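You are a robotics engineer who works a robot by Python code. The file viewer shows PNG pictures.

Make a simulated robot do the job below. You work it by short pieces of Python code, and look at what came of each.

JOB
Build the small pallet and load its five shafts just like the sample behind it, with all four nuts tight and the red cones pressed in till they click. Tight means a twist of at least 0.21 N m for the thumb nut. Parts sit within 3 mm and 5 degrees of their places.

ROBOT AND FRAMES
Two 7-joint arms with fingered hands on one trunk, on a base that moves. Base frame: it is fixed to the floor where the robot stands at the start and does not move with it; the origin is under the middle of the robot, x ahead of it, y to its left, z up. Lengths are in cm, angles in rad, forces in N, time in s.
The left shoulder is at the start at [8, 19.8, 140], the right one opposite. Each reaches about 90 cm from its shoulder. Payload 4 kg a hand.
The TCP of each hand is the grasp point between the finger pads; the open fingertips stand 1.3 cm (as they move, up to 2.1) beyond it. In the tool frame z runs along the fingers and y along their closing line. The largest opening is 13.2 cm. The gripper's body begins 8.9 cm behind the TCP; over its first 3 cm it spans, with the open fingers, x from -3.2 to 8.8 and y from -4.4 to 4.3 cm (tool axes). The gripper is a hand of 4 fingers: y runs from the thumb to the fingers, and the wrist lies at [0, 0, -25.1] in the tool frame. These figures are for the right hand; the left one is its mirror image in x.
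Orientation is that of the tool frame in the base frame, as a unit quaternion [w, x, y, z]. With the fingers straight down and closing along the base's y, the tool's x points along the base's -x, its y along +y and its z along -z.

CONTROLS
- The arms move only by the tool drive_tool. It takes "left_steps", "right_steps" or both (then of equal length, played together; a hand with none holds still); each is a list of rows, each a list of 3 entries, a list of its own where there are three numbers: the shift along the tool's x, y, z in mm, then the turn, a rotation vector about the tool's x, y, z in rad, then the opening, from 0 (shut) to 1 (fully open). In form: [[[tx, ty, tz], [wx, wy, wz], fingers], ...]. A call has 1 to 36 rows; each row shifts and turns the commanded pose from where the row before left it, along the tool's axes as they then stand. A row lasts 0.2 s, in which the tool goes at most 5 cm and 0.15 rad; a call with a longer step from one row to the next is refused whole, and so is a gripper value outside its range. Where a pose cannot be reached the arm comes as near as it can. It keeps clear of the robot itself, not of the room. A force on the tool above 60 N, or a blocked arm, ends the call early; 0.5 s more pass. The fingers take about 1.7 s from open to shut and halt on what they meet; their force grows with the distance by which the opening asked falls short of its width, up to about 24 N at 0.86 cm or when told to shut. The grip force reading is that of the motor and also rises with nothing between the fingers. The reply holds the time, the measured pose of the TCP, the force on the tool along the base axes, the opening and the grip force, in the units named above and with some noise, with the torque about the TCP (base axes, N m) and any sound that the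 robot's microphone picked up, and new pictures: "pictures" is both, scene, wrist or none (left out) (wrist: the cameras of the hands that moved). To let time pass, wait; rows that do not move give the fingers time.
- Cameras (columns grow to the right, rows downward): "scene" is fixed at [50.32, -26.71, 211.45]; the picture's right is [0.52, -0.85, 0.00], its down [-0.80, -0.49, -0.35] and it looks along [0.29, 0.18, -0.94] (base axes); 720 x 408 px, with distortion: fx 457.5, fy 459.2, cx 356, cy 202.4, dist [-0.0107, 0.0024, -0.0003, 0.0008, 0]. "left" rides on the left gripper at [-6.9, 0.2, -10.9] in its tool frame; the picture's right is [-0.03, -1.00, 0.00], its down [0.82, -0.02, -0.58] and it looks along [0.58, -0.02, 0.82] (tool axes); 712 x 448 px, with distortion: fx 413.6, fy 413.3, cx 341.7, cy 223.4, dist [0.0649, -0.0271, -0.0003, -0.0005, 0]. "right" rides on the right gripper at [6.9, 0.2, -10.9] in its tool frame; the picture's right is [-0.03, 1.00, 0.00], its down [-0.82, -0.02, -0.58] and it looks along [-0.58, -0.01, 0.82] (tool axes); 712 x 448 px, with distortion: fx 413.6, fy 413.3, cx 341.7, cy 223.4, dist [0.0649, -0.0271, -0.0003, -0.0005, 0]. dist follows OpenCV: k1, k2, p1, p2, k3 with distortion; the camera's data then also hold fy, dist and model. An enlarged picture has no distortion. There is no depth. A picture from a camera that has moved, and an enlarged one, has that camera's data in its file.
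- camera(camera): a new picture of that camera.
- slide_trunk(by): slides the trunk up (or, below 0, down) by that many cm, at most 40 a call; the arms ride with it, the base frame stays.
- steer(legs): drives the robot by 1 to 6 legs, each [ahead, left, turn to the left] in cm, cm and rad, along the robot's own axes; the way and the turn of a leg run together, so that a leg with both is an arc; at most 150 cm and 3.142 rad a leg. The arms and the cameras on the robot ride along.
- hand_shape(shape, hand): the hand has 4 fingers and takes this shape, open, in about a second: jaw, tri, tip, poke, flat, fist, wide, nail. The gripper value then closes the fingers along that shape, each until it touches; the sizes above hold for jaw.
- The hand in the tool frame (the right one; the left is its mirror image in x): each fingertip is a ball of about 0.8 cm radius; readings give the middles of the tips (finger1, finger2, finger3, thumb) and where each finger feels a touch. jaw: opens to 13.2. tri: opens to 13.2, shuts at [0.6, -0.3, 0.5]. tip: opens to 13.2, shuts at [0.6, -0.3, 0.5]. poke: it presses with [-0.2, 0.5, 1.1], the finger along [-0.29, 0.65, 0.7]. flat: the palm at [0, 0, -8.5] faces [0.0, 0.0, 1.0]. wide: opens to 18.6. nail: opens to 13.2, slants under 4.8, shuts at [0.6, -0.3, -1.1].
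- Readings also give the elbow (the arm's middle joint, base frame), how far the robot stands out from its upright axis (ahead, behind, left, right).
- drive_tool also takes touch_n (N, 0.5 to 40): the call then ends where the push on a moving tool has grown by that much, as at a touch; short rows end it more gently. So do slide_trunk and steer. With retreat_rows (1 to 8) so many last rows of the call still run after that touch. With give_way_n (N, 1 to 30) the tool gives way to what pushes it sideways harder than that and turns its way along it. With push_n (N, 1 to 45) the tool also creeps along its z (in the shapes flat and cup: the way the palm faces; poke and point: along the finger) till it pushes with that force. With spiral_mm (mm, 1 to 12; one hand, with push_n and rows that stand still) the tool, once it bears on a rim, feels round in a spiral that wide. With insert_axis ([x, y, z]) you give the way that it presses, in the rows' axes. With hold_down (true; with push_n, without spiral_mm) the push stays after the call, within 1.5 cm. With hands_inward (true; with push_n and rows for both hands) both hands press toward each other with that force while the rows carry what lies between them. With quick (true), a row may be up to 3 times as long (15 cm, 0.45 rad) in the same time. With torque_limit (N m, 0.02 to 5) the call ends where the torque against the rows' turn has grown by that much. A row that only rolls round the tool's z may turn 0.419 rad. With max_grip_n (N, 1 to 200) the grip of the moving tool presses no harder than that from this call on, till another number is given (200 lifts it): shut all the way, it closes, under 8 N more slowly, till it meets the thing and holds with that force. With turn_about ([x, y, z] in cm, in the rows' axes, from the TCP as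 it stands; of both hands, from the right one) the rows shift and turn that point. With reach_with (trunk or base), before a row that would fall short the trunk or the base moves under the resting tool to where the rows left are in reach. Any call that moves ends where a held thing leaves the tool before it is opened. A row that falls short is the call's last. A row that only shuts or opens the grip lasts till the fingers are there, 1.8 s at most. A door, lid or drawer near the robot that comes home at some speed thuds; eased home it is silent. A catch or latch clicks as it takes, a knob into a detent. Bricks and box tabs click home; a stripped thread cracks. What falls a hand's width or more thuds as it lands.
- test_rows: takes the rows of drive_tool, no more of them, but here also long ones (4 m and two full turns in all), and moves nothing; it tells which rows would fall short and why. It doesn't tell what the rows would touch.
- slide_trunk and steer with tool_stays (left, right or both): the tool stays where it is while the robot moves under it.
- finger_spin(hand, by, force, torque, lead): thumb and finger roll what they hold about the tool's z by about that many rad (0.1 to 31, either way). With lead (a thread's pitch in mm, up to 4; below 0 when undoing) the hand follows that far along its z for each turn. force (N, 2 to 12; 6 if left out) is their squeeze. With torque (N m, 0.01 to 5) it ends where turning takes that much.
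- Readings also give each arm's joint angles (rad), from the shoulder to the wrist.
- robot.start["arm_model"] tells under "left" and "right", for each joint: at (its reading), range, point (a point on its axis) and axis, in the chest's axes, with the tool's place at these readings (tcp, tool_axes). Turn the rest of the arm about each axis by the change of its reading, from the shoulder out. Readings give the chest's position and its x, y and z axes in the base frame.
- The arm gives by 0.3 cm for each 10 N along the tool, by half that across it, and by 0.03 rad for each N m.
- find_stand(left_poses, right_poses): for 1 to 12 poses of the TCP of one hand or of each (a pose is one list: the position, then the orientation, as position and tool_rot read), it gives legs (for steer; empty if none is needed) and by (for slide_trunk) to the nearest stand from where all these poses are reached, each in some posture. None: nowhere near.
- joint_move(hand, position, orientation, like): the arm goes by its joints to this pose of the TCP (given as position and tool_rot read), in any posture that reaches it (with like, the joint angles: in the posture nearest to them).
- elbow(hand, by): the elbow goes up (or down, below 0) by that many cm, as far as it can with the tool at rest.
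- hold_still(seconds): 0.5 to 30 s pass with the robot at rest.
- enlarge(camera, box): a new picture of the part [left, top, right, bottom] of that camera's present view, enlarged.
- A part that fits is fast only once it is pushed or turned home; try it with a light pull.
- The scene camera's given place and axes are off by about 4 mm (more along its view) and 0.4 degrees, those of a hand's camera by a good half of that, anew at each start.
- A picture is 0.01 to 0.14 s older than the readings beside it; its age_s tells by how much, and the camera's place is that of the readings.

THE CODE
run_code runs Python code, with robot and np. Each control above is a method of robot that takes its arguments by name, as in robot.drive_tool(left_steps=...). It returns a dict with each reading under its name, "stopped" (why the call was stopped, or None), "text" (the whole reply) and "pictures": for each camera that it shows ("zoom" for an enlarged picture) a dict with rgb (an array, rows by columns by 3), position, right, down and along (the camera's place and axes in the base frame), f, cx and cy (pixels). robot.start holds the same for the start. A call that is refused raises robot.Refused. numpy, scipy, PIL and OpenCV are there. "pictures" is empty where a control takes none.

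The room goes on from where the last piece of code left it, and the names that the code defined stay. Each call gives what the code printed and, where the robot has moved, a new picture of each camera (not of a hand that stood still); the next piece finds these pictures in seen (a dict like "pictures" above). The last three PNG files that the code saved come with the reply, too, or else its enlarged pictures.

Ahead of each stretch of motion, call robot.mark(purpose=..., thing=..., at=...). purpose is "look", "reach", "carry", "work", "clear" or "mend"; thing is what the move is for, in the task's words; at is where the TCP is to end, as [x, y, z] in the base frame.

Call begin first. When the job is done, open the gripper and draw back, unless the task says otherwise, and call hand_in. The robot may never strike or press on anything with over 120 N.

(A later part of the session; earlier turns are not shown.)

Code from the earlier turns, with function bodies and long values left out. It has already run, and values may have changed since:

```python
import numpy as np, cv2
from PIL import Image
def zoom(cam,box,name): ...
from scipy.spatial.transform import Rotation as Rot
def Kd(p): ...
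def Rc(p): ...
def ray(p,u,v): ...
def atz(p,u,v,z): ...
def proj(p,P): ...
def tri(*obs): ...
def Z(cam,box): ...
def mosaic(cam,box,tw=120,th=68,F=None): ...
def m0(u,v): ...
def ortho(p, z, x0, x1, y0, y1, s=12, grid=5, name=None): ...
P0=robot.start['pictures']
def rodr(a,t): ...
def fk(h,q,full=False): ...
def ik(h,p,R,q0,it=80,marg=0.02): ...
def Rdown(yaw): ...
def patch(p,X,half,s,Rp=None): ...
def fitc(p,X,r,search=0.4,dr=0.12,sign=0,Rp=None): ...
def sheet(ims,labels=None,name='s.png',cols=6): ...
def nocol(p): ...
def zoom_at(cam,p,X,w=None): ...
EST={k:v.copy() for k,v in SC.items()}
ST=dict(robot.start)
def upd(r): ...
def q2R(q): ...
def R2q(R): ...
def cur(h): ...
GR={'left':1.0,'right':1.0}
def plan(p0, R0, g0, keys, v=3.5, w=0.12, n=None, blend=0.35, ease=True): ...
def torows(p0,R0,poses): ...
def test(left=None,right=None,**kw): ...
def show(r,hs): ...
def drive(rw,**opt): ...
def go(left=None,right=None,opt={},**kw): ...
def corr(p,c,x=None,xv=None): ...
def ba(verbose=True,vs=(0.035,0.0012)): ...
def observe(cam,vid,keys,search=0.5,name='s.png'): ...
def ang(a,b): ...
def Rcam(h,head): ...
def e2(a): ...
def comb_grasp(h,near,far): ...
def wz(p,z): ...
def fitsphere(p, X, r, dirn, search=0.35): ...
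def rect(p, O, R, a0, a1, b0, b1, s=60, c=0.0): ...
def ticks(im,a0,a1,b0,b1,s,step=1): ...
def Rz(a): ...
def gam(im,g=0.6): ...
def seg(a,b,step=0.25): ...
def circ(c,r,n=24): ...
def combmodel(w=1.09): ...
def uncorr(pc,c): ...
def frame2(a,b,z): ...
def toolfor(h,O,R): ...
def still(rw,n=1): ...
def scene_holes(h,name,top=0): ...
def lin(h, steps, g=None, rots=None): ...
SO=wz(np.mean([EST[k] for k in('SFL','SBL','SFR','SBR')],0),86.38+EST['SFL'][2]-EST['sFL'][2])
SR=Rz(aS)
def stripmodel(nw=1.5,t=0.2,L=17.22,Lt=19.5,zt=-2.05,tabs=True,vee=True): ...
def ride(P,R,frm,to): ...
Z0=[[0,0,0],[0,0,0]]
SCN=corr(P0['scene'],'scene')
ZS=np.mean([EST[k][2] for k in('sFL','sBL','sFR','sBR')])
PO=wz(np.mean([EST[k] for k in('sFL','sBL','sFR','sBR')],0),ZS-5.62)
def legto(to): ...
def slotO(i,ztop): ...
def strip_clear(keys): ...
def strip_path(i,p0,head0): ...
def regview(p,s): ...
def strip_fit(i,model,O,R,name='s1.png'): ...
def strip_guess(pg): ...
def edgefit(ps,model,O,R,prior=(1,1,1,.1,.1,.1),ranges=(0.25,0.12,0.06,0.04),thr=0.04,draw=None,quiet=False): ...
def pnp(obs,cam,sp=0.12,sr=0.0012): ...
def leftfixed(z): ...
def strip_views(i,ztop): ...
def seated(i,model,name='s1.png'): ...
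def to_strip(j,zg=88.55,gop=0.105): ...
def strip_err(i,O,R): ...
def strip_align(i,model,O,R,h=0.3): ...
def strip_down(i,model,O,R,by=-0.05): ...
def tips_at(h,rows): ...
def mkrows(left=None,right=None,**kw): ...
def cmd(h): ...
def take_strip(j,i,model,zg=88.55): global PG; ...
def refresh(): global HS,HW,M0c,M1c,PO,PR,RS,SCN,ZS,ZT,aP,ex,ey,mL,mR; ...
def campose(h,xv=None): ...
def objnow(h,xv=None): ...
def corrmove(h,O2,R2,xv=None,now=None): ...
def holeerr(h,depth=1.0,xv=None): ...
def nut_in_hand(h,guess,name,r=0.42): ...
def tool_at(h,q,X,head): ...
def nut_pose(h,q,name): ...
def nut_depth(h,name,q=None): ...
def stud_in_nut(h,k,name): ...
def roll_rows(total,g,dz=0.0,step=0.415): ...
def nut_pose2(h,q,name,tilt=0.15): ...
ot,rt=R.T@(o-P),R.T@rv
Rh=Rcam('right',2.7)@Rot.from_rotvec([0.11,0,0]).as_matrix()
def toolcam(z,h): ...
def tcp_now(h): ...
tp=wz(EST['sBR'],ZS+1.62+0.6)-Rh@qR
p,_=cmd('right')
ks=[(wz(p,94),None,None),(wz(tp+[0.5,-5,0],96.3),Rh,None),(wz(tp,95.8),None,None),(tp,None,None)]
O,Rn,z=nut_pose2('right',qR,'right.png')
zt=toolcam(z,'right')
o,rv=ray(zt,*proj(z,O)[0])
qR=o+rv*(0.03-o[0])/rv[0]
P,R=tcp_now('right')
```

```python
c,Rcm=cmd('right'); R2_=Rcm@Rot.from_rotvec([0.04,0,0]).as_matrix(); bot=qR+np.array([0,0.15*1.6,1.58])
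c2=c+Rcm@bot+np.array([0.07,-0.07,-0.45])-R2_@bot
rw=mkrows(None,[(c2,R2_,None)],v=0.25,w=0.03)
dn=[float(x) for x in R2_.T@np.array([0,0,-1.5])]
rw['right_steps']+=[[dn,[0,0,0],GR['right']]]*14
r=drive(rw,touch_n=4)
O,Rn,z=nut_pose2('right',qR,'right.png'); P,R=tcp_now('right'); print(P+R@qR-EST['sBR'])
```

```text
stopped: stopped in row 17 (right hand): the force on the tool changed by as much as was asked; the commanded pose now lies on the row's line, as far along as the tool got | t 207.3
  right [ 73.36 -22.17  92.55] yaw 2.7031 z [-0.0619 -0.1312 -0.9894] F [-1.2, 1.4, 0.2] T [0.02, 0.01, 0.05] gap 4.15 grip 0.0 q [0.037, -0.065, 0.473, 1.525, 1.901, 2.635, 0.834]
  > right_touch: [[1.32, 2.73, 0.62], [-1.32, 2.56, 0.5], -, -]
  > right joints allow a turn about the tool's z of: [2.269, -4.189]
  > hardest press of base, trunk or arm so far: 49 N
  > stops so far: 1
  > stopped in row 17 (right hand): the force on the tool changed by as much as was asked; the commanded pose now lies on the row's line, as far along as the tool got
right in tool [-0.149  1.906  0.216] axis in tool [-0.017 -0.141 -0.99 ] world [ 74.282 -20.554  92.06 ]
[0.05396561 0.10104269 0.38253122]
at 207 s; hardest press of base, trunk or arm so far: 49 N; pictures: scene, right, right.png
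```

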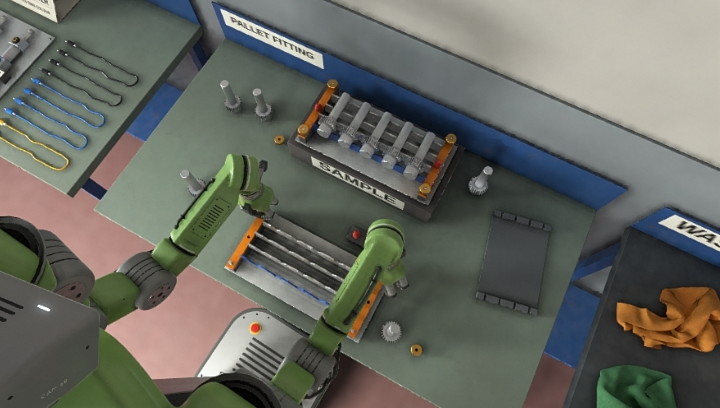

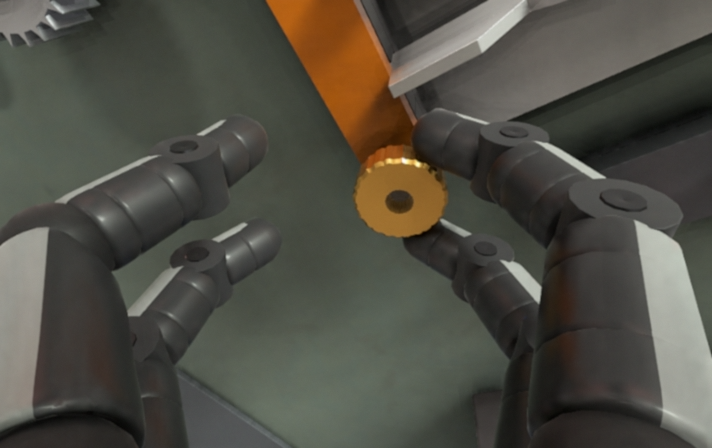

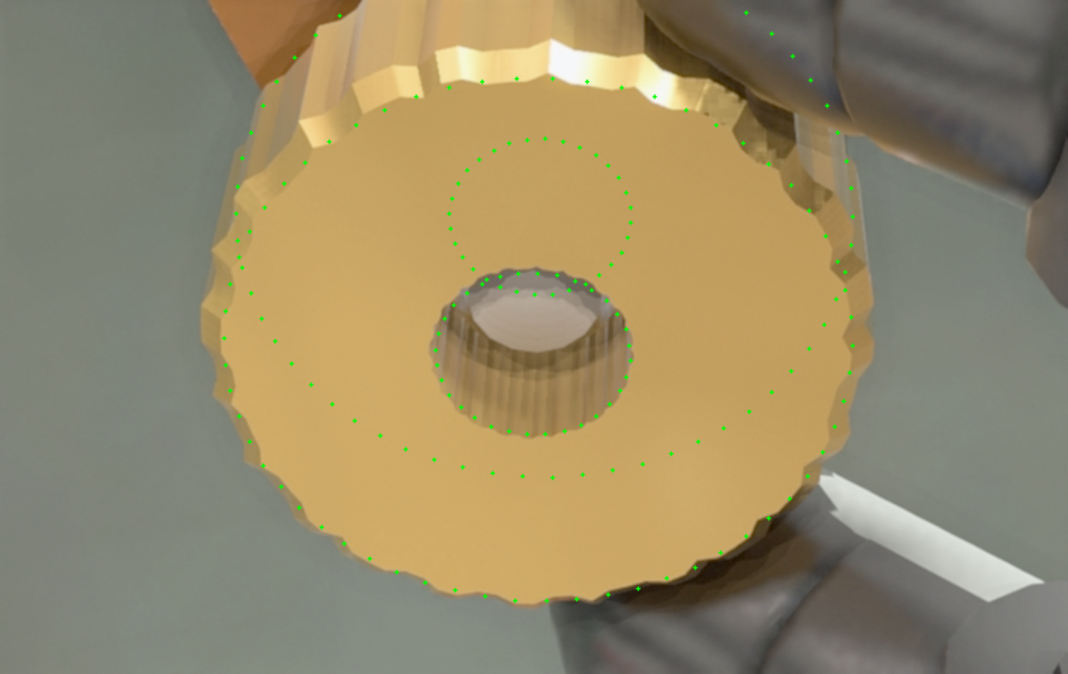

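```python
robot.mark(purpose="work",thing="rear right thumb nut: screw it down",at=[74.1,-20.5,92.2])
c,_=cmd('right'); P,_=tcp_now('right'); print(c-P)
rw=mkrows(None,[(wz(EST['sBR'],92.3),Rcam('right',2.7),0.16)],v=0.25,w=0.03)
r=drive(still(rw),touch_n=25); print(ST['right_fingertips'])
stud_in_nut('right','sBR','right.png')
oS=observe('scene','s2',['sFL'],search=0.2,name='s1.png')
```

```text
[ 0.02024166 -0.21445502 -0.16882357]
stopped: None | t 209.9
  right [ 74.14 -20.51  92.41] yaw 2.7001 z [ 4.e-04  2.e-03 -1.e+00] F [0.1, -0.1, -0.2] T [0.01, 0.02, -0.04] gap 2.24 grip 0.1 q [0.08, -0.051, 0.401, 1.607, 2.11, 2.564, 0.911]
  > right joints allow a turn about the tool's z of: [2.094, -4.189]
  > hardest press of base, trunk or arm so far: 49 N
  > stops so far: 1
[[1.89, 1.9, 0.5], [-1.79, 1.85, 0.55], [-1.82, -1.9, 0.56], [1.84, -1.92, 0.52]]
right stud top below nut top 0.474 r 0.441 0.288 nut in tool [ 0.03 -0.05  0.07]
sFL [55.27 15.36 91.87] [-0.04  0.05  0.  ] 0.329
at 210 s; hardest press of base, trunk or arm so far: 49 N; pictures: scene, right, right.png, s1.png
```

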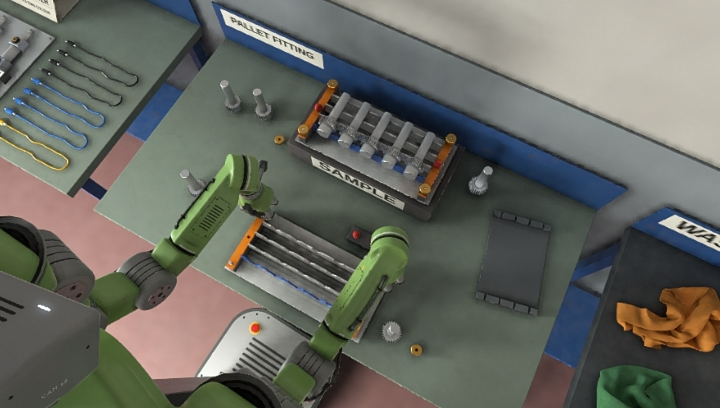

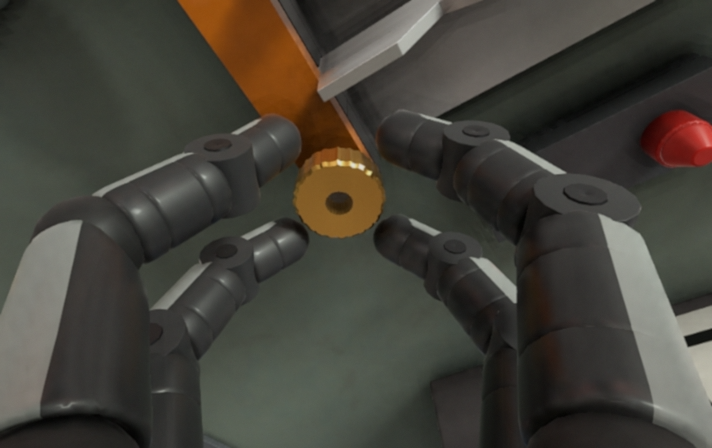

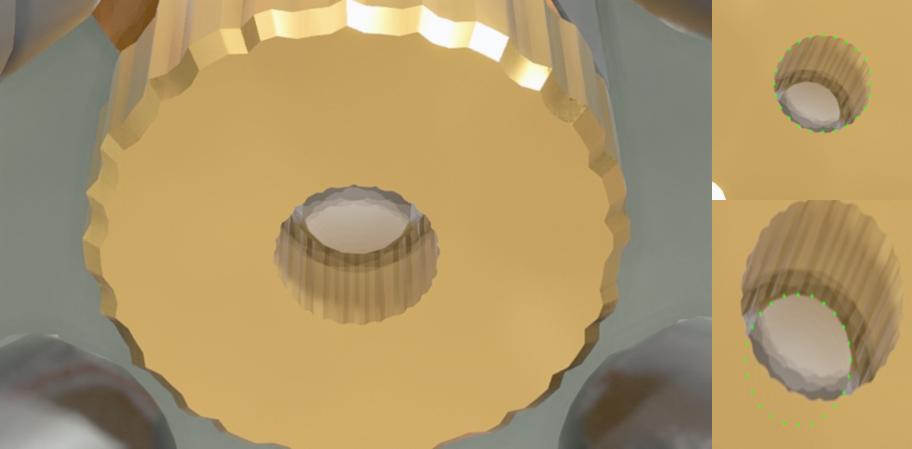

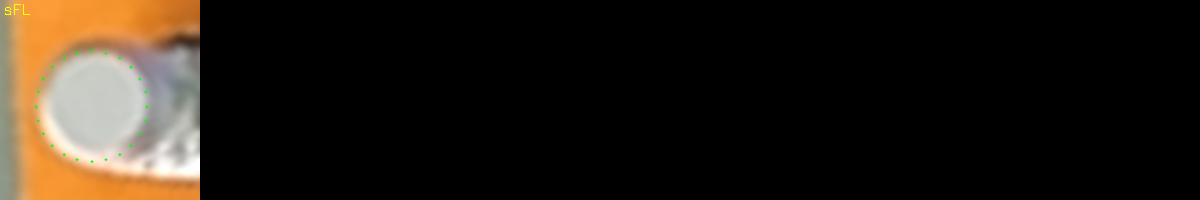

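```python
GOP=0.135; GSH=0.0
def yaw_of(R): return float(np.arctan2(R[1,0],R[0,0]))
NUT={'left':dict(k='sBL',dep=0.337,y0=2.0),'right':dict(k='sBR',dep=0.474,y0=5.84)}
def back_rows(h,n=None):
    c,R=cmd(h); N=NUT[h]; back=(N['y0']-yaw_of(R)-0.3)%(2*np.pi)+0.3
    tgt=wz(EST[N['k']],ZS+N['dep']-0.08)+N.get('off',0); hi=max(92.72,tgt[2]+0.1)
    n=n or int(np.ceil((back-0.2)/0.415))
    Rt=Rdown(yaw_of(R)+0.1); rows=[Z0+[GOP]]+torows(c,R,[(wz(tgt,hi),Rt,GOP)])
    rows+=[[[0,0,0],[0,0,-(back-0.2)/n],GOP]]*n+[[[0,0,(hi-tgt[2])*10],[0,0,-0.1],GOP],Z0+[GSH]]
    return rows,n
def regrip(hs):
    n=max(back_rows(h)[1] for h in hs)
    return drive({h+'_steps':back_rows(h,n)[0] for h in hs})
def turn(hs,total=4.7,step=0.415,lim=0.2):
    r=drive({h+'_steps':roll_rows(total,GSH,dz=total/2/np.pi*0.125,step=step) for h in hs},torque_limit=lim)
    for h in hs:
        NUT[h]['dep']-=total/2/np.pi*0.125 if not r['stopped'] else 0
        NUT[h]['seen']=stud_in_nut(h,NUT[h]['k'],h+'.png'); print(h,'expected',round(NUT[h]['dep'],3))
    return r
r=regrip(['left','right'])
if not r['stopped']: r=turn(['left','right'])
```

```text
stopped: None | t 215.0
  left [71.69 16.45 92.23] yaw 2.0000 z [-2.8e-03 -6.0e-04 -1.0e+00] F [2.4, 0.0, -0.3] T [0.04, -0.01, -0.02] gap 0.03 grip 17.0 q [-0.15, 0.016, 0.178, 1.801, 2.033, 2.655, 2.601]
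  right [ 74.05 -20.7   92.15] yaw -0.4438 z [-0.0035  0.0028 -1.    ] F [-0.6, -2.4, 0.6] T [0.03, 0.03, -0.02] gap 0.02 grip 16.6 q [0.082, -0.297, 0.897, 1.237, 2.279, 2.334, -2.061]
  > left_touch: [[-1.34, 0.64, 0.53], [1.49, 0.17, 0.52], [1.49, -0.35, 0.4], [-1.45, -0.32, 0.33]]
  > right_touch: [[1.36, 0.3, 0.33], [-1.48, 0.33, 0.38], [-1.54, -0.43, 0.5], [1.43, -0.19, 0.3]]
  > left joints allow a turn about the tool's z of: [5.934, -0.349]
  > right joints allow a turn about the tool's z of: [5.236, -1.047]
  > hardest press of base, trunk or arm so far: 49 N
  > stops so far: 1
stopped: None | t 217.9
  left [71.64 16.45 91.93] yaw -2.7001 z [-0.0024  0.0015 -1.    ] F [-4.1, 1.2, -0.3] T [0.04, -0.06, 0.01] gap 0.03 grip 23.1 q [-0.152, -0.346, 0.876, 1.319, 2.265, 2.351, -1.862]
  right [ 74.03 -20.59  92.06] yaw 1.1416 z [ 0.0022 -0.0034 -1.    ] F [3.5, -1.8, 0.1] T [0.02, -0.01, 0.03] gap 0.02 grip 23.7 q [0.079, 0.049, 0.199, 1.731, 2.068, 2.606, 2.433]
  > left joints allow a turn about the tool's z of: [1.222, -5.061]
  > right joints allow a turn about the tool's z of: [0.524, -5.76]
  > hardest press of base, trunk or arm so far: 49 N
  > stops so far: 1
left stud top below nut top 0.231 r 0.429 0.289 nut in tool [-0.17 -0.19 -0.17]
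left expected 0.243
right stud top below nut top 0.381 r 0.43 0.284 nut in tool [ 0.31  0.04 -0.18]
right expected 0.38
at 218 s; hardest press of base, trunk or arm so far: 49 N; pictures: scene, right, left, left.png, right.png
```

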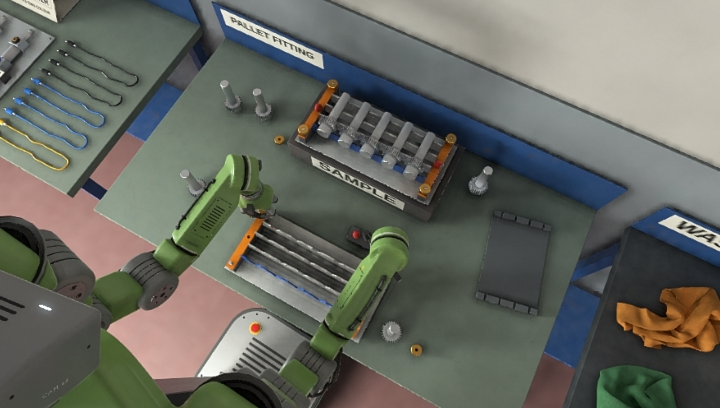

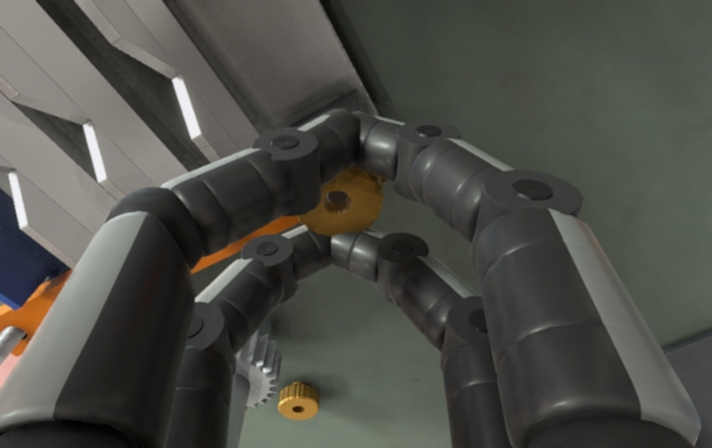

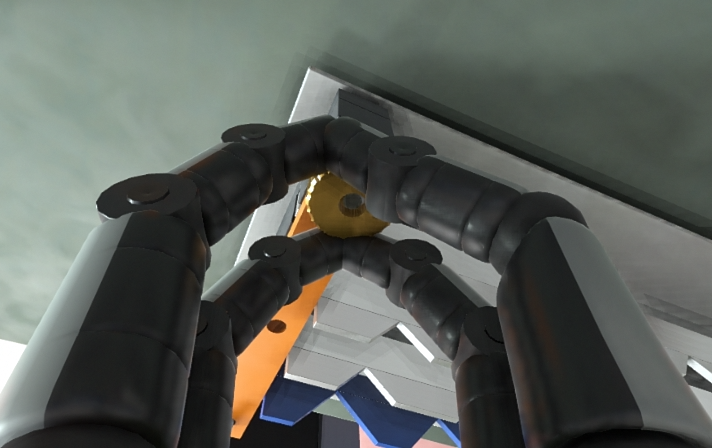

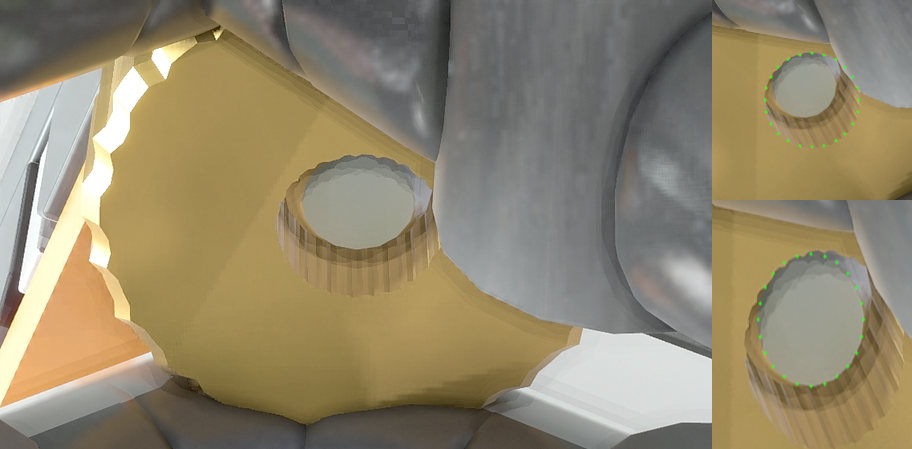

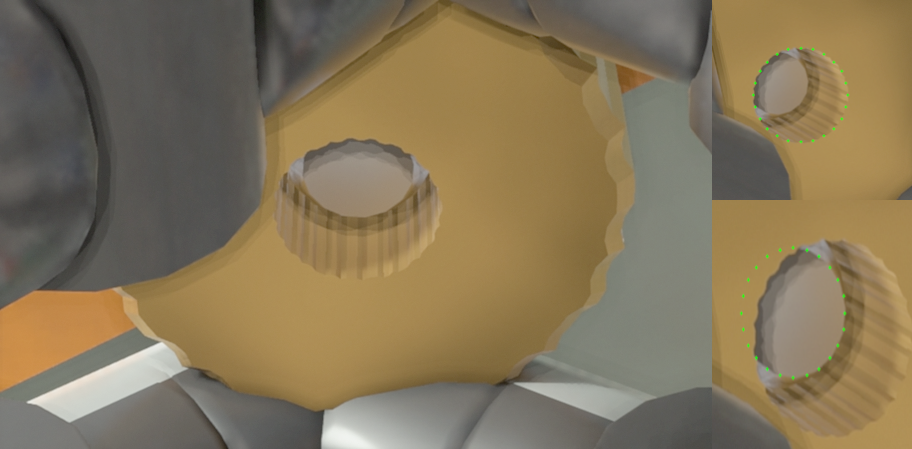

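```python
r=regrip(['left','right'])
if not r['stopped']: r=turn(['left','right'],lim=0.15)
if not r['stopped']: r=regrip(['left','right'])
if not r['stopped']: r=turn(['left','right'],step=0.27,lim=0.13)
```

```text
stopped: None | t 223.6
  left [71.81 16.41 92.05] yaw 2.0011 z [-4.4e-03  5.0e-04 -1.0e+00] F [1.6, 1.7, 0.6] T [0.06, -0.01, 0.02] gap 0.15 grip 23.7 q [-0.15, 0.047, 0.119, 1.833, 2.025, 2.667, 2.59]
  right [ 74.03 -20.71  91.98] yaw -0.4497 z [-8.2e-03 -2.0e-04 -1.0e+00] F [-2.2, -1.0, 0.1] T [0.01, 0.04, -0.01] gap 0.02 grip 18.9 q [0.082, -0.316, 0.937, 1.206, 2.288, 2.318, -2.047]
  > left_touch: [[-1.49, 0.34, 0.25], -, -, -]
  > right_touch: [[1.58, 0.24, 0.22], [-1.55, -0.07, 0.31], -, -]
  > left joints allow a turn about the tool's z of: [5.934, -0.349]
  > right joints allow a turn about the tool's z of: [5.236, -1.047]
  > hardest press of base, trunk or arm so far: 49 N
  > stops so far: 1
stopped: None | t 226.6
  left [71.78 16.41 91.94] yaw -2.7040 z [-3.9e-03 -9.0e-04 -1.0e+00] F [-4.7, -0.9, 2.0] T [-0.03, 0.0, 0.03] gap 0.04 grip 24.2 q [-0.152, -0.311, 0.81, 1.368, 2.244, 2.384, -1.89]
  right [ 74.16 -20.6   91.98] yaw 1.1361 z [ 0.0022 -0.0034 -1.    ] F [4.8, -0.2, 0.5] T [-0.03, -0.04, 0.01] gap 0.02 grip 23.7 q [0.079, 0.033, 0.229, 1.714, 2.077, 2.594, 2.449]
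  > left_touch: [[-1.59, 0.32, 0.41], -, -, -]
  > left joints allow a turn about the tool's z of: [1.222, -5.061]
  > right joints allow a turn about the tool's z of: [0.524, -5.76]
  > hardest press of base, trunk or arm so far: 49 N
  > stops so far: 1
left stud top below nut top 0.151 r 0.432 0.293 nut in tool [-0.03 -0.07 -0.07]
left expected 0.15
right stud top below nut top 0.270 r 0.433 0.274 nut in tool [ 0.12 -0.06 -0.15]
right expected 0.287
stopped: None | t 232.3
  left [71.78 16.39 91.93] yaw 2.0011 z [-0.0011 -0.0017 -1.    ] F [2.1, -1.8, -0.3] T [0.0, -0.03, 0.02] gap 0.22 grip 16.6 q [-0.15, 0.066, 0.073, 1.859, 2.033, 2.656, 2.601]
  right [ 73.99 -20.62  92.14] yaw -0.4458 z [-0.0024 -0.0015 -1.    ] F [1.0, 0.0, -0.5] T [-0.02, -0.04, -0.02] gap 0.53 grip 14.2 q [0.08, -0.321, 0.951, 1.192, 2.3, 2.299, -2.033]
  > left_touch: [[-1.32, 0.58, 0.48], [1.49, 0.44, 0.49], [1.56, -0.22, 0.45], [-1.45, -0.58, 0.38]]
  > right_touch: [[1.26, 0.64, 0.57], -, [-1.19, -0.83, 0.49], [1.24, -0.61, 0.5]]
  > left joints allow a turn about the tool's z of: [5.934, -0.349]
  > right joints allow a turn about the tool's z of: [5.236, -1.047]
  > hardest press of base, trunk or arm so far: 49 N
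  > stops so far: 1
stopped: None | t 236.4
  left [71.81 16.26 91.77] yaw -2.7021 z [ 0.0011  0.0043 -1.    ] F [-3.5, 0.7, -0.1] T [0.02, 0.0, 0.05] gap 0.02 grip 23.8 q [-0.155, -0.283, 0.752, 1.41, 2.229, 2.398, -1.899]
  right [ 74.07 -20.68  91.95] yaw 1.1333 z [ 0.0055 -0.0012 -1.    ] F [3.3, -1.2, 1.7] T [0.03, -0.01, 0.0] gap 0.05 grip 23.8 q [0.08, 0.023, 0.244, 1.7, 2.1, 2.569, 2.471]
  > right_touch: [[1.61, 0.33, 0.36], -, -, -]
  > left joints allow a turn about the tool's z of: [1.222, -5.061]
  > right joints allow a turn about the tool's z of: [0.524, -5.76]
  > hardest press of base, trunk or arm so far: 49 N
  > stops so far: 1
left stud top below nut top 0.062 r 0.428 0.292 nut in tool [-0.04  0.03 -0.16]
left expected 0.056
right stud top below nut top 0.193 r 0.43 0.282 nut in tool [ 0.27 -0.1  -0.1 ]
right expected 0.193
at 236 s; hardest press of base, trunk or arm so far: 49 N; pictures: scene, left.png, right.png
```

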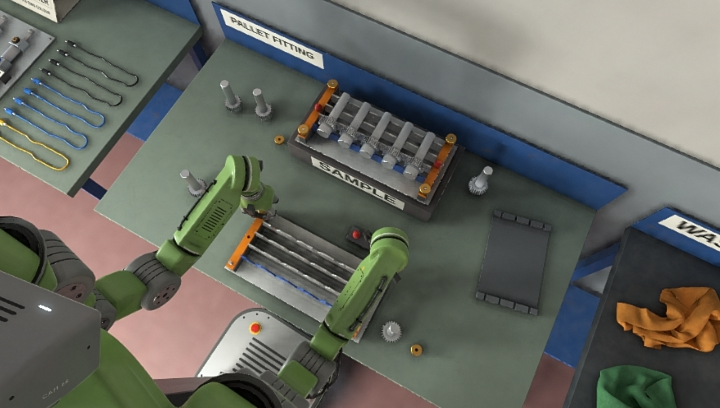

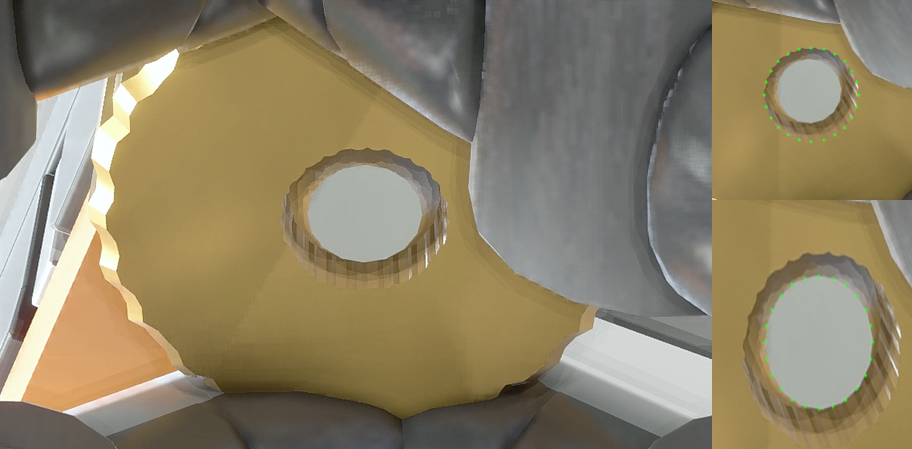

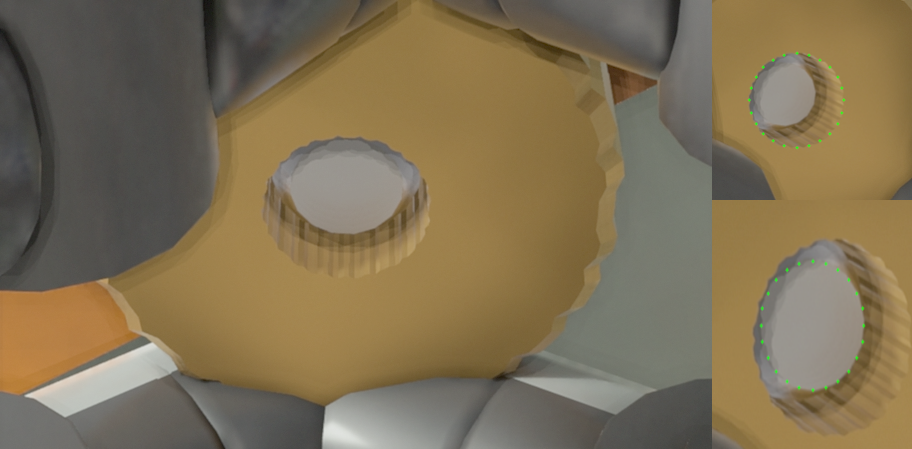

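```python
Image.fromarray(robot.camera(camera='scene')['pictures']['scene']['rgb']).resize((1440,816),Image.BICUBIC).save('sc.png')
```

```text
at 236 s; hardest press of base, trunk or arm so far: 49 N; pictures: sc.png
```

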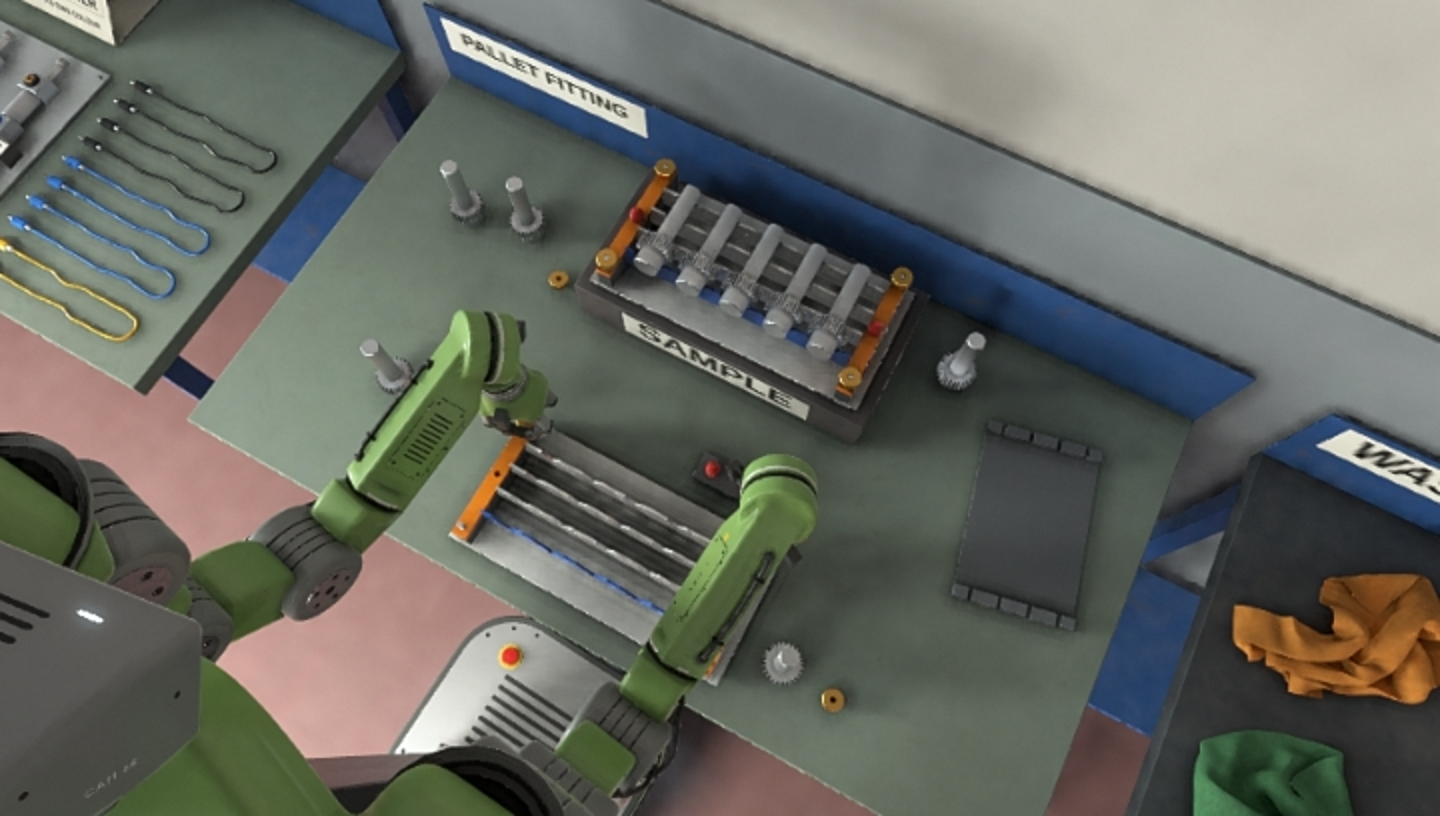

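```python
robot.mark(purpose='work',thing='rear nuts: screw down and tighten',at=[float(x) for x in wz(EST['sBL'],91.8)])
r=regrip(['left','right'])
y0={h:yaw_of(cmd(h)[1]) for h in ('left','right')}
if not r['stopped']:
    r=turn(['left','right'],total=4.7,step=0.131,lim=0.13)
    for h in y0: print(h,'turned',(y0[h]-yaw_of(cmd(h)[1]))%(2*np.pi))
    print(r['text'])
```

```text
stopped: None | t 242.4
  left [71.78 16.37 91.67] yaw 1.9966 z [ 0.0011  0.0017 -1.    ] F [-2.2, 4.2, -2.9] T [-0.01, 0.06, 0.02] gap 0.02 grip 22.7 q [-0.154, 0.084, 0.037, 1.874, 2.04, 2.644, 2.609]
  right [ 74.17 -20.69  91.79] yaw -0.4438 z [ 0. -0. -1.] F [-3.4, 0.2, -1.0] T [0.21, 0.02, 0.0] gap 0.01 grip 24.4 q [0.082, -0.332, 0.96, 1.182, 2.316, 2.278, -2.021]
  > left_touch: [[-1.54, 0.36, 0.37], [1.6, 0.01, 0.34], [1.62, -0.21, 0.4], -]
  > right_touch: [[1.58, 0.25, 0.47], -, -, -]
  > left joints allow a turn about the tool's z of: [5.934, -0.349]
  > right joints allow a turn about the tool's z of: [5.236, -1.047]
  > hardest press of base, trunk or arm so far: 49 N
  > stops so far: 1
stopped: stopped in row 35 (left hand): the torque grew by the amount asked; the commanded pose is now the measured one | t 250.3
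  left [71.85 16.35 91.74] yaw -2.5025 z [ 0.0013  0.0025 -1.    ] F [0.6, -0.1, 0.0] T [0.03, -0.03, 0.01] gap 0.02 grip 24.2 q [-0.155, -0.241, 0.667, 1.482, 2.19, 2.452, -1.735]
  right [ 74.13 -20.63  91.98] yaw 1.3370 z [-0.0012  0.0016 -1.    ] F [1.4, -0.7, -0.5] T [0.0, 0.0, -0.03] gap 0.01 grip 24.1 q [0.082, -0.009, 0.316, 1.66, 2.094, 2.581, 2.257]
  > left joints allow a turn about the tool's z of: [1.396, -4.887]
  > right joints allow a turn about the tool's z of: [0.698, -5.585]
  > hardest press of base, trunk or arm so far: 49 N
  > stops so far: 1
  > stopped in row 35 (left hand): the torque grew by the amount asked; the commanded pose is now the measured one
left stud top below nut top -0.042 r 0.418 0.292 nut in tool [-0.06  0.08 -0.08]
left expected 0.056
right stud top below nut top 0.125 r 0.426 0.293 nut in tool [ 0.23 -0.01 -0.01]
right expected 0.193
left turned 4.501865542962708
right turned 4.500411992831328
clock: 250.3
left_position: [71.85, 16.35, 91.74]
left_tool_rot: [0.001, -0.314, 0.949, 0.001]
left_ft_force: [0.6, -0.1, 0.0]
left_torque: [0.03, -0.03, 0.01]
left_finger_gap: 0.02
left_grip_force: 24.2
left_shape: tip
left_fingertips: [[-1.8, 0.71, 0.58], [1.76, 0.02, 0.41], [1.77, -0.53, 0.46], [-2.02, 0.35, 0.17]]
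left_joint angles: [-0.155, -0.241, 0.667, 1.482, 2.19, 2.452, -1.735]
left_elbow: [41.88, 20.43, 110.12]
right_position: [74.13, -20.63, 91.98]
right_tool_rot: [-0.001, 0.785, 0.62, 0.0]
right_ft_force: [1.4, -0.7, -0.5]
right_torque: [0.0, 0.0, -0.03]
right_finger_gap: 0.01
right_grip_force: 24.1
right_shape: tip
right_fingertips: [[1.72, 0.61, 0.59], [-1.84, 0.17, 0.17], [-1.79, -0.44, 0.4], [1.98, 0.1, 0.02]]
right_joint angles: [0.082, -0.009, 0.316, 1.66, 2.094, 2.581, 2.257]
right_elbow: [44.49, -18.48, 108.94]
left joints allow a turn about the tool's z of: [1.396, -4.887]
right joints allow a turn about the tool's z of: [0.698, -5.585]
trunk travel left (down, up): [-81.4, 2.6]
robot x, y, heading: [28.08, 1.81, 0.013]
stands out: [52.2, 27.5, 27.5, 28.5]
chest position: [28.29, 1.65, 140.46]
chest axes: [[0.9999, 0.0109, -0.0024], [-0.0109, 0.9999, 0.0003], [0.0024, -0.0003, 1.0]]
hardest press of base, trunk or arm so far: 49 N
stops so far: 1
stopped in row 35 (left hand): the torque grew by the amount asked; the commanded pose is now the measured one
at 250 s; hardest press of base, trunk or arm so far: 49 N; pictures: scene, right, left, left.png, right.png
```

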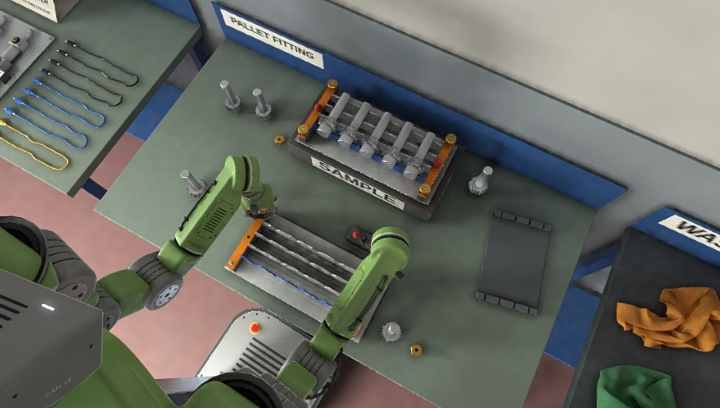

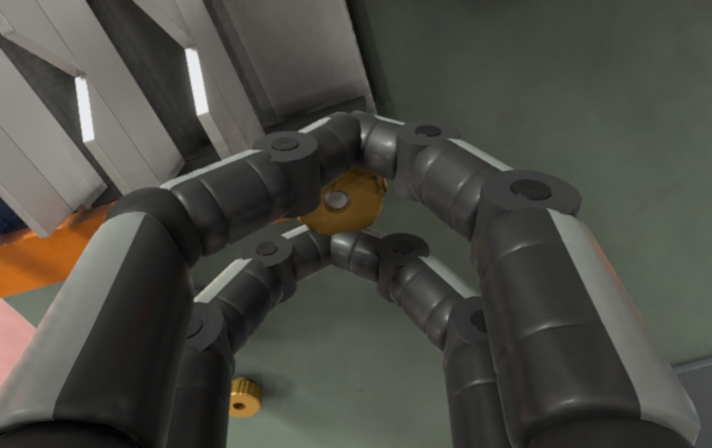

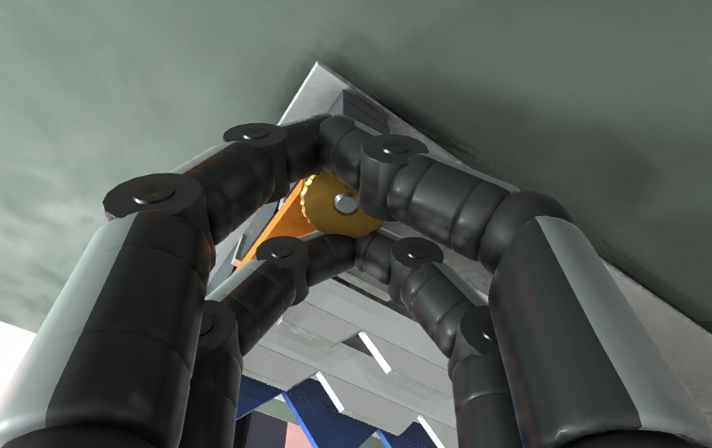

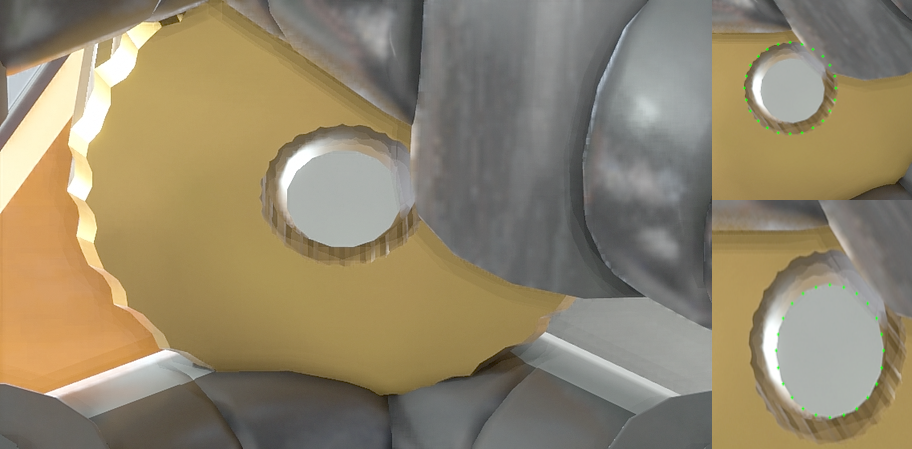

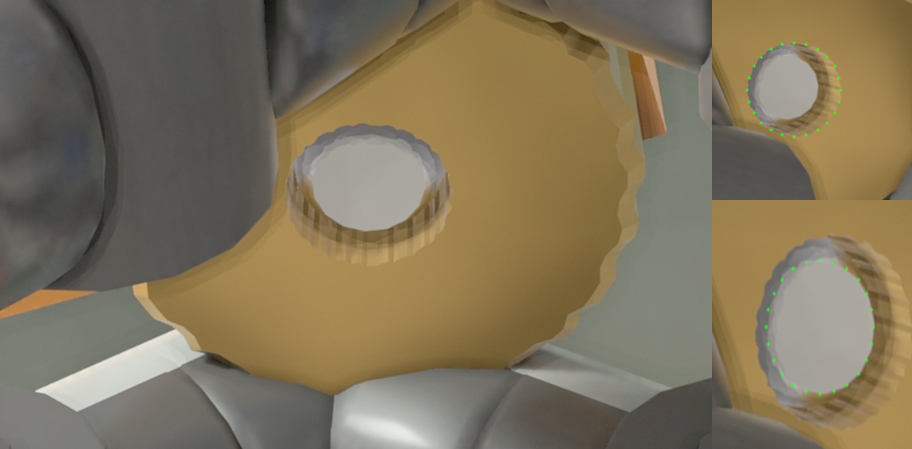

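```python
def creep(h,n=12,step=0.025,lim=0.28):
    y=yaw_of(cmd(h)[1])
    r=drive({h+'_steps':[[[0,0,0],[0,0,step],GSH]]*n+[Z0+[GSH]]*2},torque_limit=lim)
    print(h,'turned',round((y-yaw_of(cmd(h)[1]))%(2*np.pi),3),ST[h+'_fingertips'])
    return r
zb=corr(zoom_at('left',campose('left'),EST['sBL'],w=120),'left')
r=creep('left',n=12,step=0.025,lim=0.3)
print(r['text'])
za=corr(zoom_at('left',campose('left'),EST['sBL'],w=120),'left')
Image.fromarray(np.vstack([gam(zb['rgb'],0.6),gam(za['rgb'],0.6)])).save('l.png')
```

```text
stopped: None | t 253.6
  left [71.82 16.4  91.74] yaw -2.7958 z [ 0.  0. -1.] F [-1.3, 2.3, 0.0] T [-0.02, -0.06, 0.22] gap 0.02 grip 24.0 q [-0.154, -0.265, 0.717, 1.445, 2.208, 2.431, -2.016]
  > left_mean force: [-1.66, 1.78, 0.31]
  > right_mean force: [2.18, -2.18, -0.03]
  > left joints allow a turn about the tool's z of: [1.047, -5.236]
  > hardest press of base, trunk or arm so far: 49 N
  > stops so far: 1
left turned 0.299 [[-1.76, 0.83, 0.59], [1.76, 0.02, 0.41], [1.77, -0.53, 0.46], [-2.04, 0.45, 0.14]]
clock: 253.6
left_position: [71.82, 16.4, 91.74]
left_tool_rot: [0.0, -0.172, 0.985, 0.0]
left_ft_force: [-1.3, 2.3, 0.0]
left_mean force: [-1.66, 1.78, 0.31]
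left_torque: [-0.02, -0.06, 0.22]
left_finger_gap: 0.02
left_grip_force: 24.0
left_shape: tip
left_fingertips: [[-1.76, 0.83, 0.59], [1.76, 0.02, 0.41], [1.77, -0.53, 0.46], [-2.04, 0.45, 0.14]]
left_joint angles: [-0.154, -0.265, 0.717, 1.445, 2.208, 2.431, -2.016]
left_elbow: [41.98, 20.57, 110.6]
right_position: [74.12, -20.63, 92.0]
right_tool_rot: [-0.001, 0.784, 0.621, 0.0]
right_ft_force: [1.5, -1.8, 0.4]
right_mean force: [2.18, -2.18, -0.03]
right_torque: [-0.03, -0.02, 0.04]
right_finger_gap: 0.01
right_grip_force: 24.1
right_shape: tip
right_fingertips: [[1.72, 0.61, 0.59], [-1.86, 0.1, 0.32], [-1.79, -0.44, 0.4], [1.95, 0.19, 0.13]]
right_joint angles: [0.082, -0.009, 0.316, 1.658, 2.094, 2.581, 2.251]
right_elbow: [44.49, -18.48, 108.94]
left joints allow a turn about the tool's z of: [1.047, -5.236]
trunk travel left (down, up): [-81.4, 2.6]
robot x, y, heading: [28.08, 1.81, 0.013]
stands out: [53.3, 27.5, 27.5, 28.5]
chest position: [28.26, 1.68, 140.45]
chest axes: [[0.9999, 0.0111, -0.0022], [-0.0111, 0.9999, 0.0001], [0.0022, -0.0001, 1.0]]
hardest press of base, trunk or arm so far: 49 N
stops so far: 1
at 254 s; hardest press of base, trunk or arm so far: 49 N; pictures: scene, left, l.png
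```

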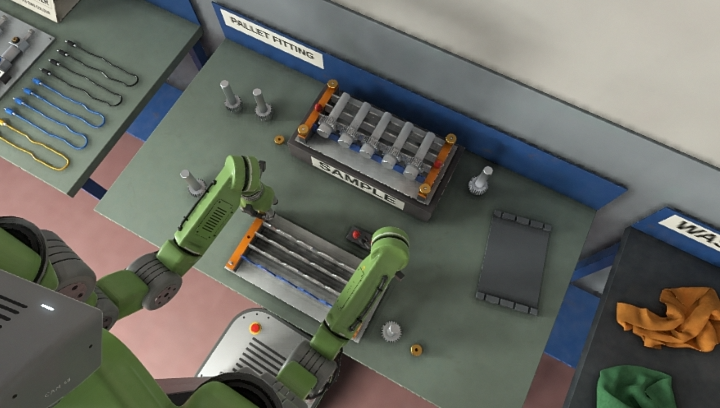

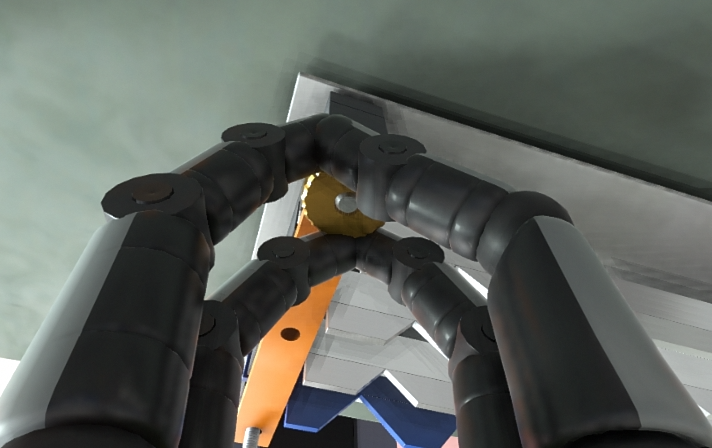

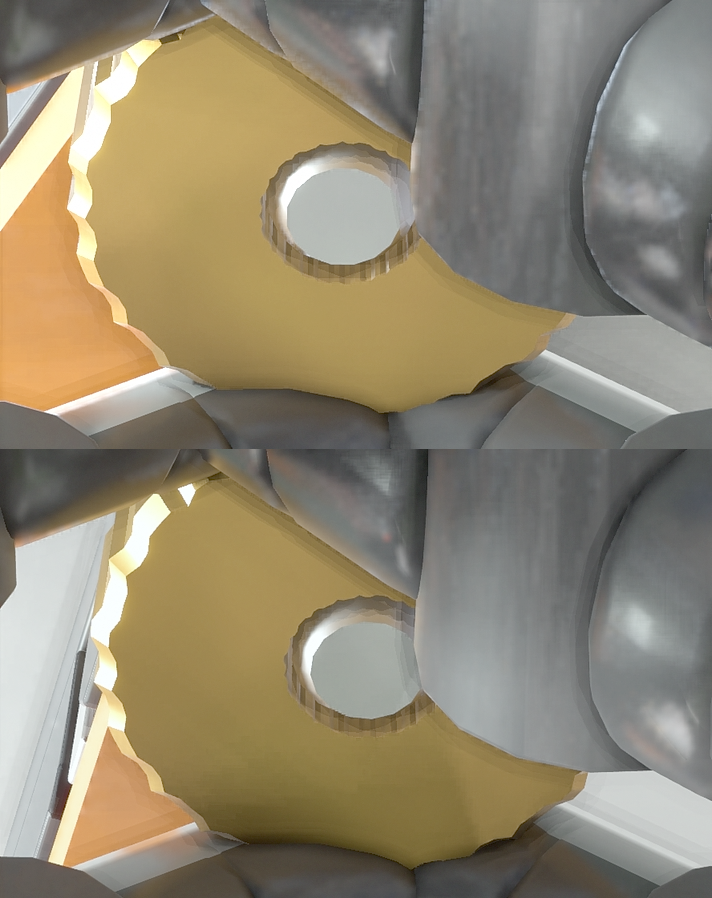

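```python
def knurl(h,k):
    z=corr(zoom_at(h,campose(h),EST[k],w=130),h); X=EST[k]
    Xh,rh,o=fitc(z,X,0.43,search=0.35,dr=0.03); P,R=cur(h)
    th=np.linspace(0,2*np.pi,1256,endpoint=False); rr=np.linspace(1.7,1.1,120)
    D=np.stack([np.outer(rr,np.cos(th)),np.outer(rr,np.sin(th)),np.zeros((120,1256))],-1).reshape(-1,3)
    uv=proj(z,Xh+D).astype(np.float32).reshape(120,1256,2)   # unwrapped in the base frame, 200 px per rad
    return gam(cv2.remap(z['rgb'],uv[...,0],uv[...,1],cv2.INTER_CUBIC),0.6)
k0=knurl('left','sBL')
r=creep('left',n=5,step=0.025,lim=0.2)
k1=knurl('left','sBL')
Image.fromarray(np.vstack([k0,k1])).save('l.png')
```

```text
stopped: None | t 255.1
  left [71.81 16.47 91.73] yaw -2.9212 z [ 0.0018  0.0022 -1.    ] F [-3.0, 3.6, 0.2] T [0.0, -0.03, 0.31] gap 0.02 grip 24.4 q [-0.155, -0.276, 0.737, 1.429, 2.213, 2.419, -2.131]
  > left_mean force: [-2.66, 3.15, 0.17]
  > right_mean force: [2.56, -2.03, -0.44]
  > left joints allow a turn about the tool's z of: [1.047, -5.236]
  > hardest press of base, trunk or arm so far: 49 N
  > stops so far: 1
left turned 0.125 [[-1.76, 0.83, 0.59], [1.79, 0.06, 0.23], [1.77, -0.53, 0.46], [-2.04, 0.45, 0.14]]
at 255 s; hardest press of base, trunk or arm so far: 49 N; pictures: scene, left, l.png
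```

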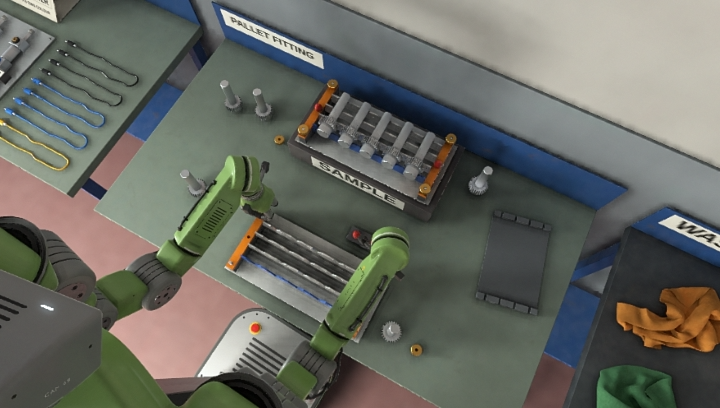

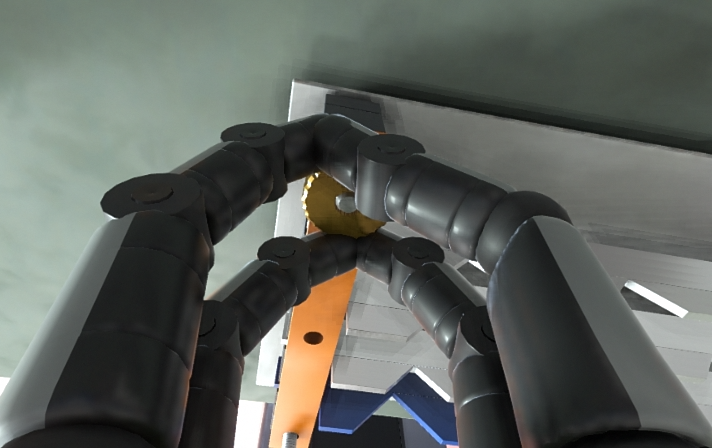

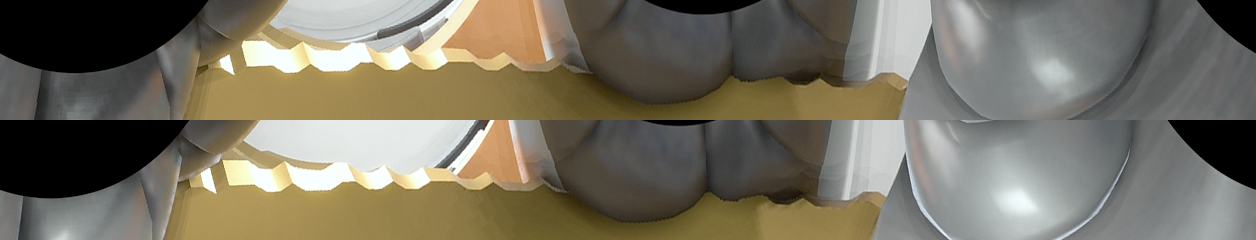

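```python
print({k:np.round(v,2).tolist() for k,v in EST.items()})
print(SO,SR, PO)
c=robot.camera(camera='scene'); print([k for k in c.keys()])
zs=corr(zoom_at('scene',SCN,np.array([95,28,88.]),w=120),'scene')
Image.fromarray(gam(zs['rgb'],0.7)).resize((1440,816),Image.BICUBIC).save('a.png')
im=patch(zs,np.array([96,28,85.05]),14,30); im2=patch(zs,np.array([96,28,93.1]),14,30)
o=np.hstack([gam(im,0.6),gam(im2,0.6)]).copy()
for k in range(-14,15,2):
    for off in(0,841):
        cv2.putText(o,str(96-k),(off+2,420+30*k+4),0,0.4,(255,255,0),1); cv2.putText(o,str(28-k),(off+420+30*k-8,835),0,0.4,(255,255,0),1)
        for j in range(-14,15,2): cv2.circle(o,(off+420+30*j,420+30*k),1,(255,0,0),-1)
Image.fromarray(o).save('b.png')
```

```text
{'sFR': [57.55, -21.53, 91.87], 'sBR': [74.1, -20.53, 91.86], 'sFL': [55.31, 15.32, 91.87], 'sBL': [71.86, 16.34, 91.86], 'cA1': [84.04, 21.44, 88.05], 'cA2': [85.34, 4.92, 88.05], 'cB1': [82.8, 47.48, 88.04], 'cB2': [83.73, 30.94, 88.04], 'bL1': [58.69, 24.86, 86.07], 'bL2': [66.97, 25.4, 86.07], 'bL3': [75.23, 25.93, 86.06], 'bR1': [84.39, -25.15, 86.06], 'bR2': [92.59, -26.37, 86.07], 'bR3': [100.8, -27.59, 86.07], 'n1': [62.51, -37.86, 86.67], 'n2': [69.68, -44.11, 86.67], 'n3': [77.53, 41.73, 86.67], 'n4': [93.7, 27.31, 86.67], 'h1': [62.77, -30.01, 99.07], 'h2': [111.17, -30.84, 99.07], 'h3': [67.81, 37.48, 99.07], 'h4': [95.76, 45.66, 99.07], 'h5': [98.42, 36.04, 99.07], 'kR': [80.9, -14.04, 88.86], 'kL': [80.4, -8.47, 88.85], 'SFL': [95.15, 17.78, 99.85], 'SBL': [111.69, 18.81, 99.85], 'SFR': [97.41, -19.1, 99.85], 'SBR': [113.96, -18.06, 99.85]}
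[ 1.04536320e+02 -9.20791372e-02  9.43566581e+01] [[ 0.99809464 -0.06170155  0.        ]
 [ 0.06170155  0.99809464  0.        ]
 [ 0.          0.          1.        ]] [64.70268882 -2.60038002 86.24591927]
['stopped', 'text', 'taken', 'pictures']
at 255 s; hardest press of base, trunk or arm so far: 49 N; pictures: a.png, b.png
```

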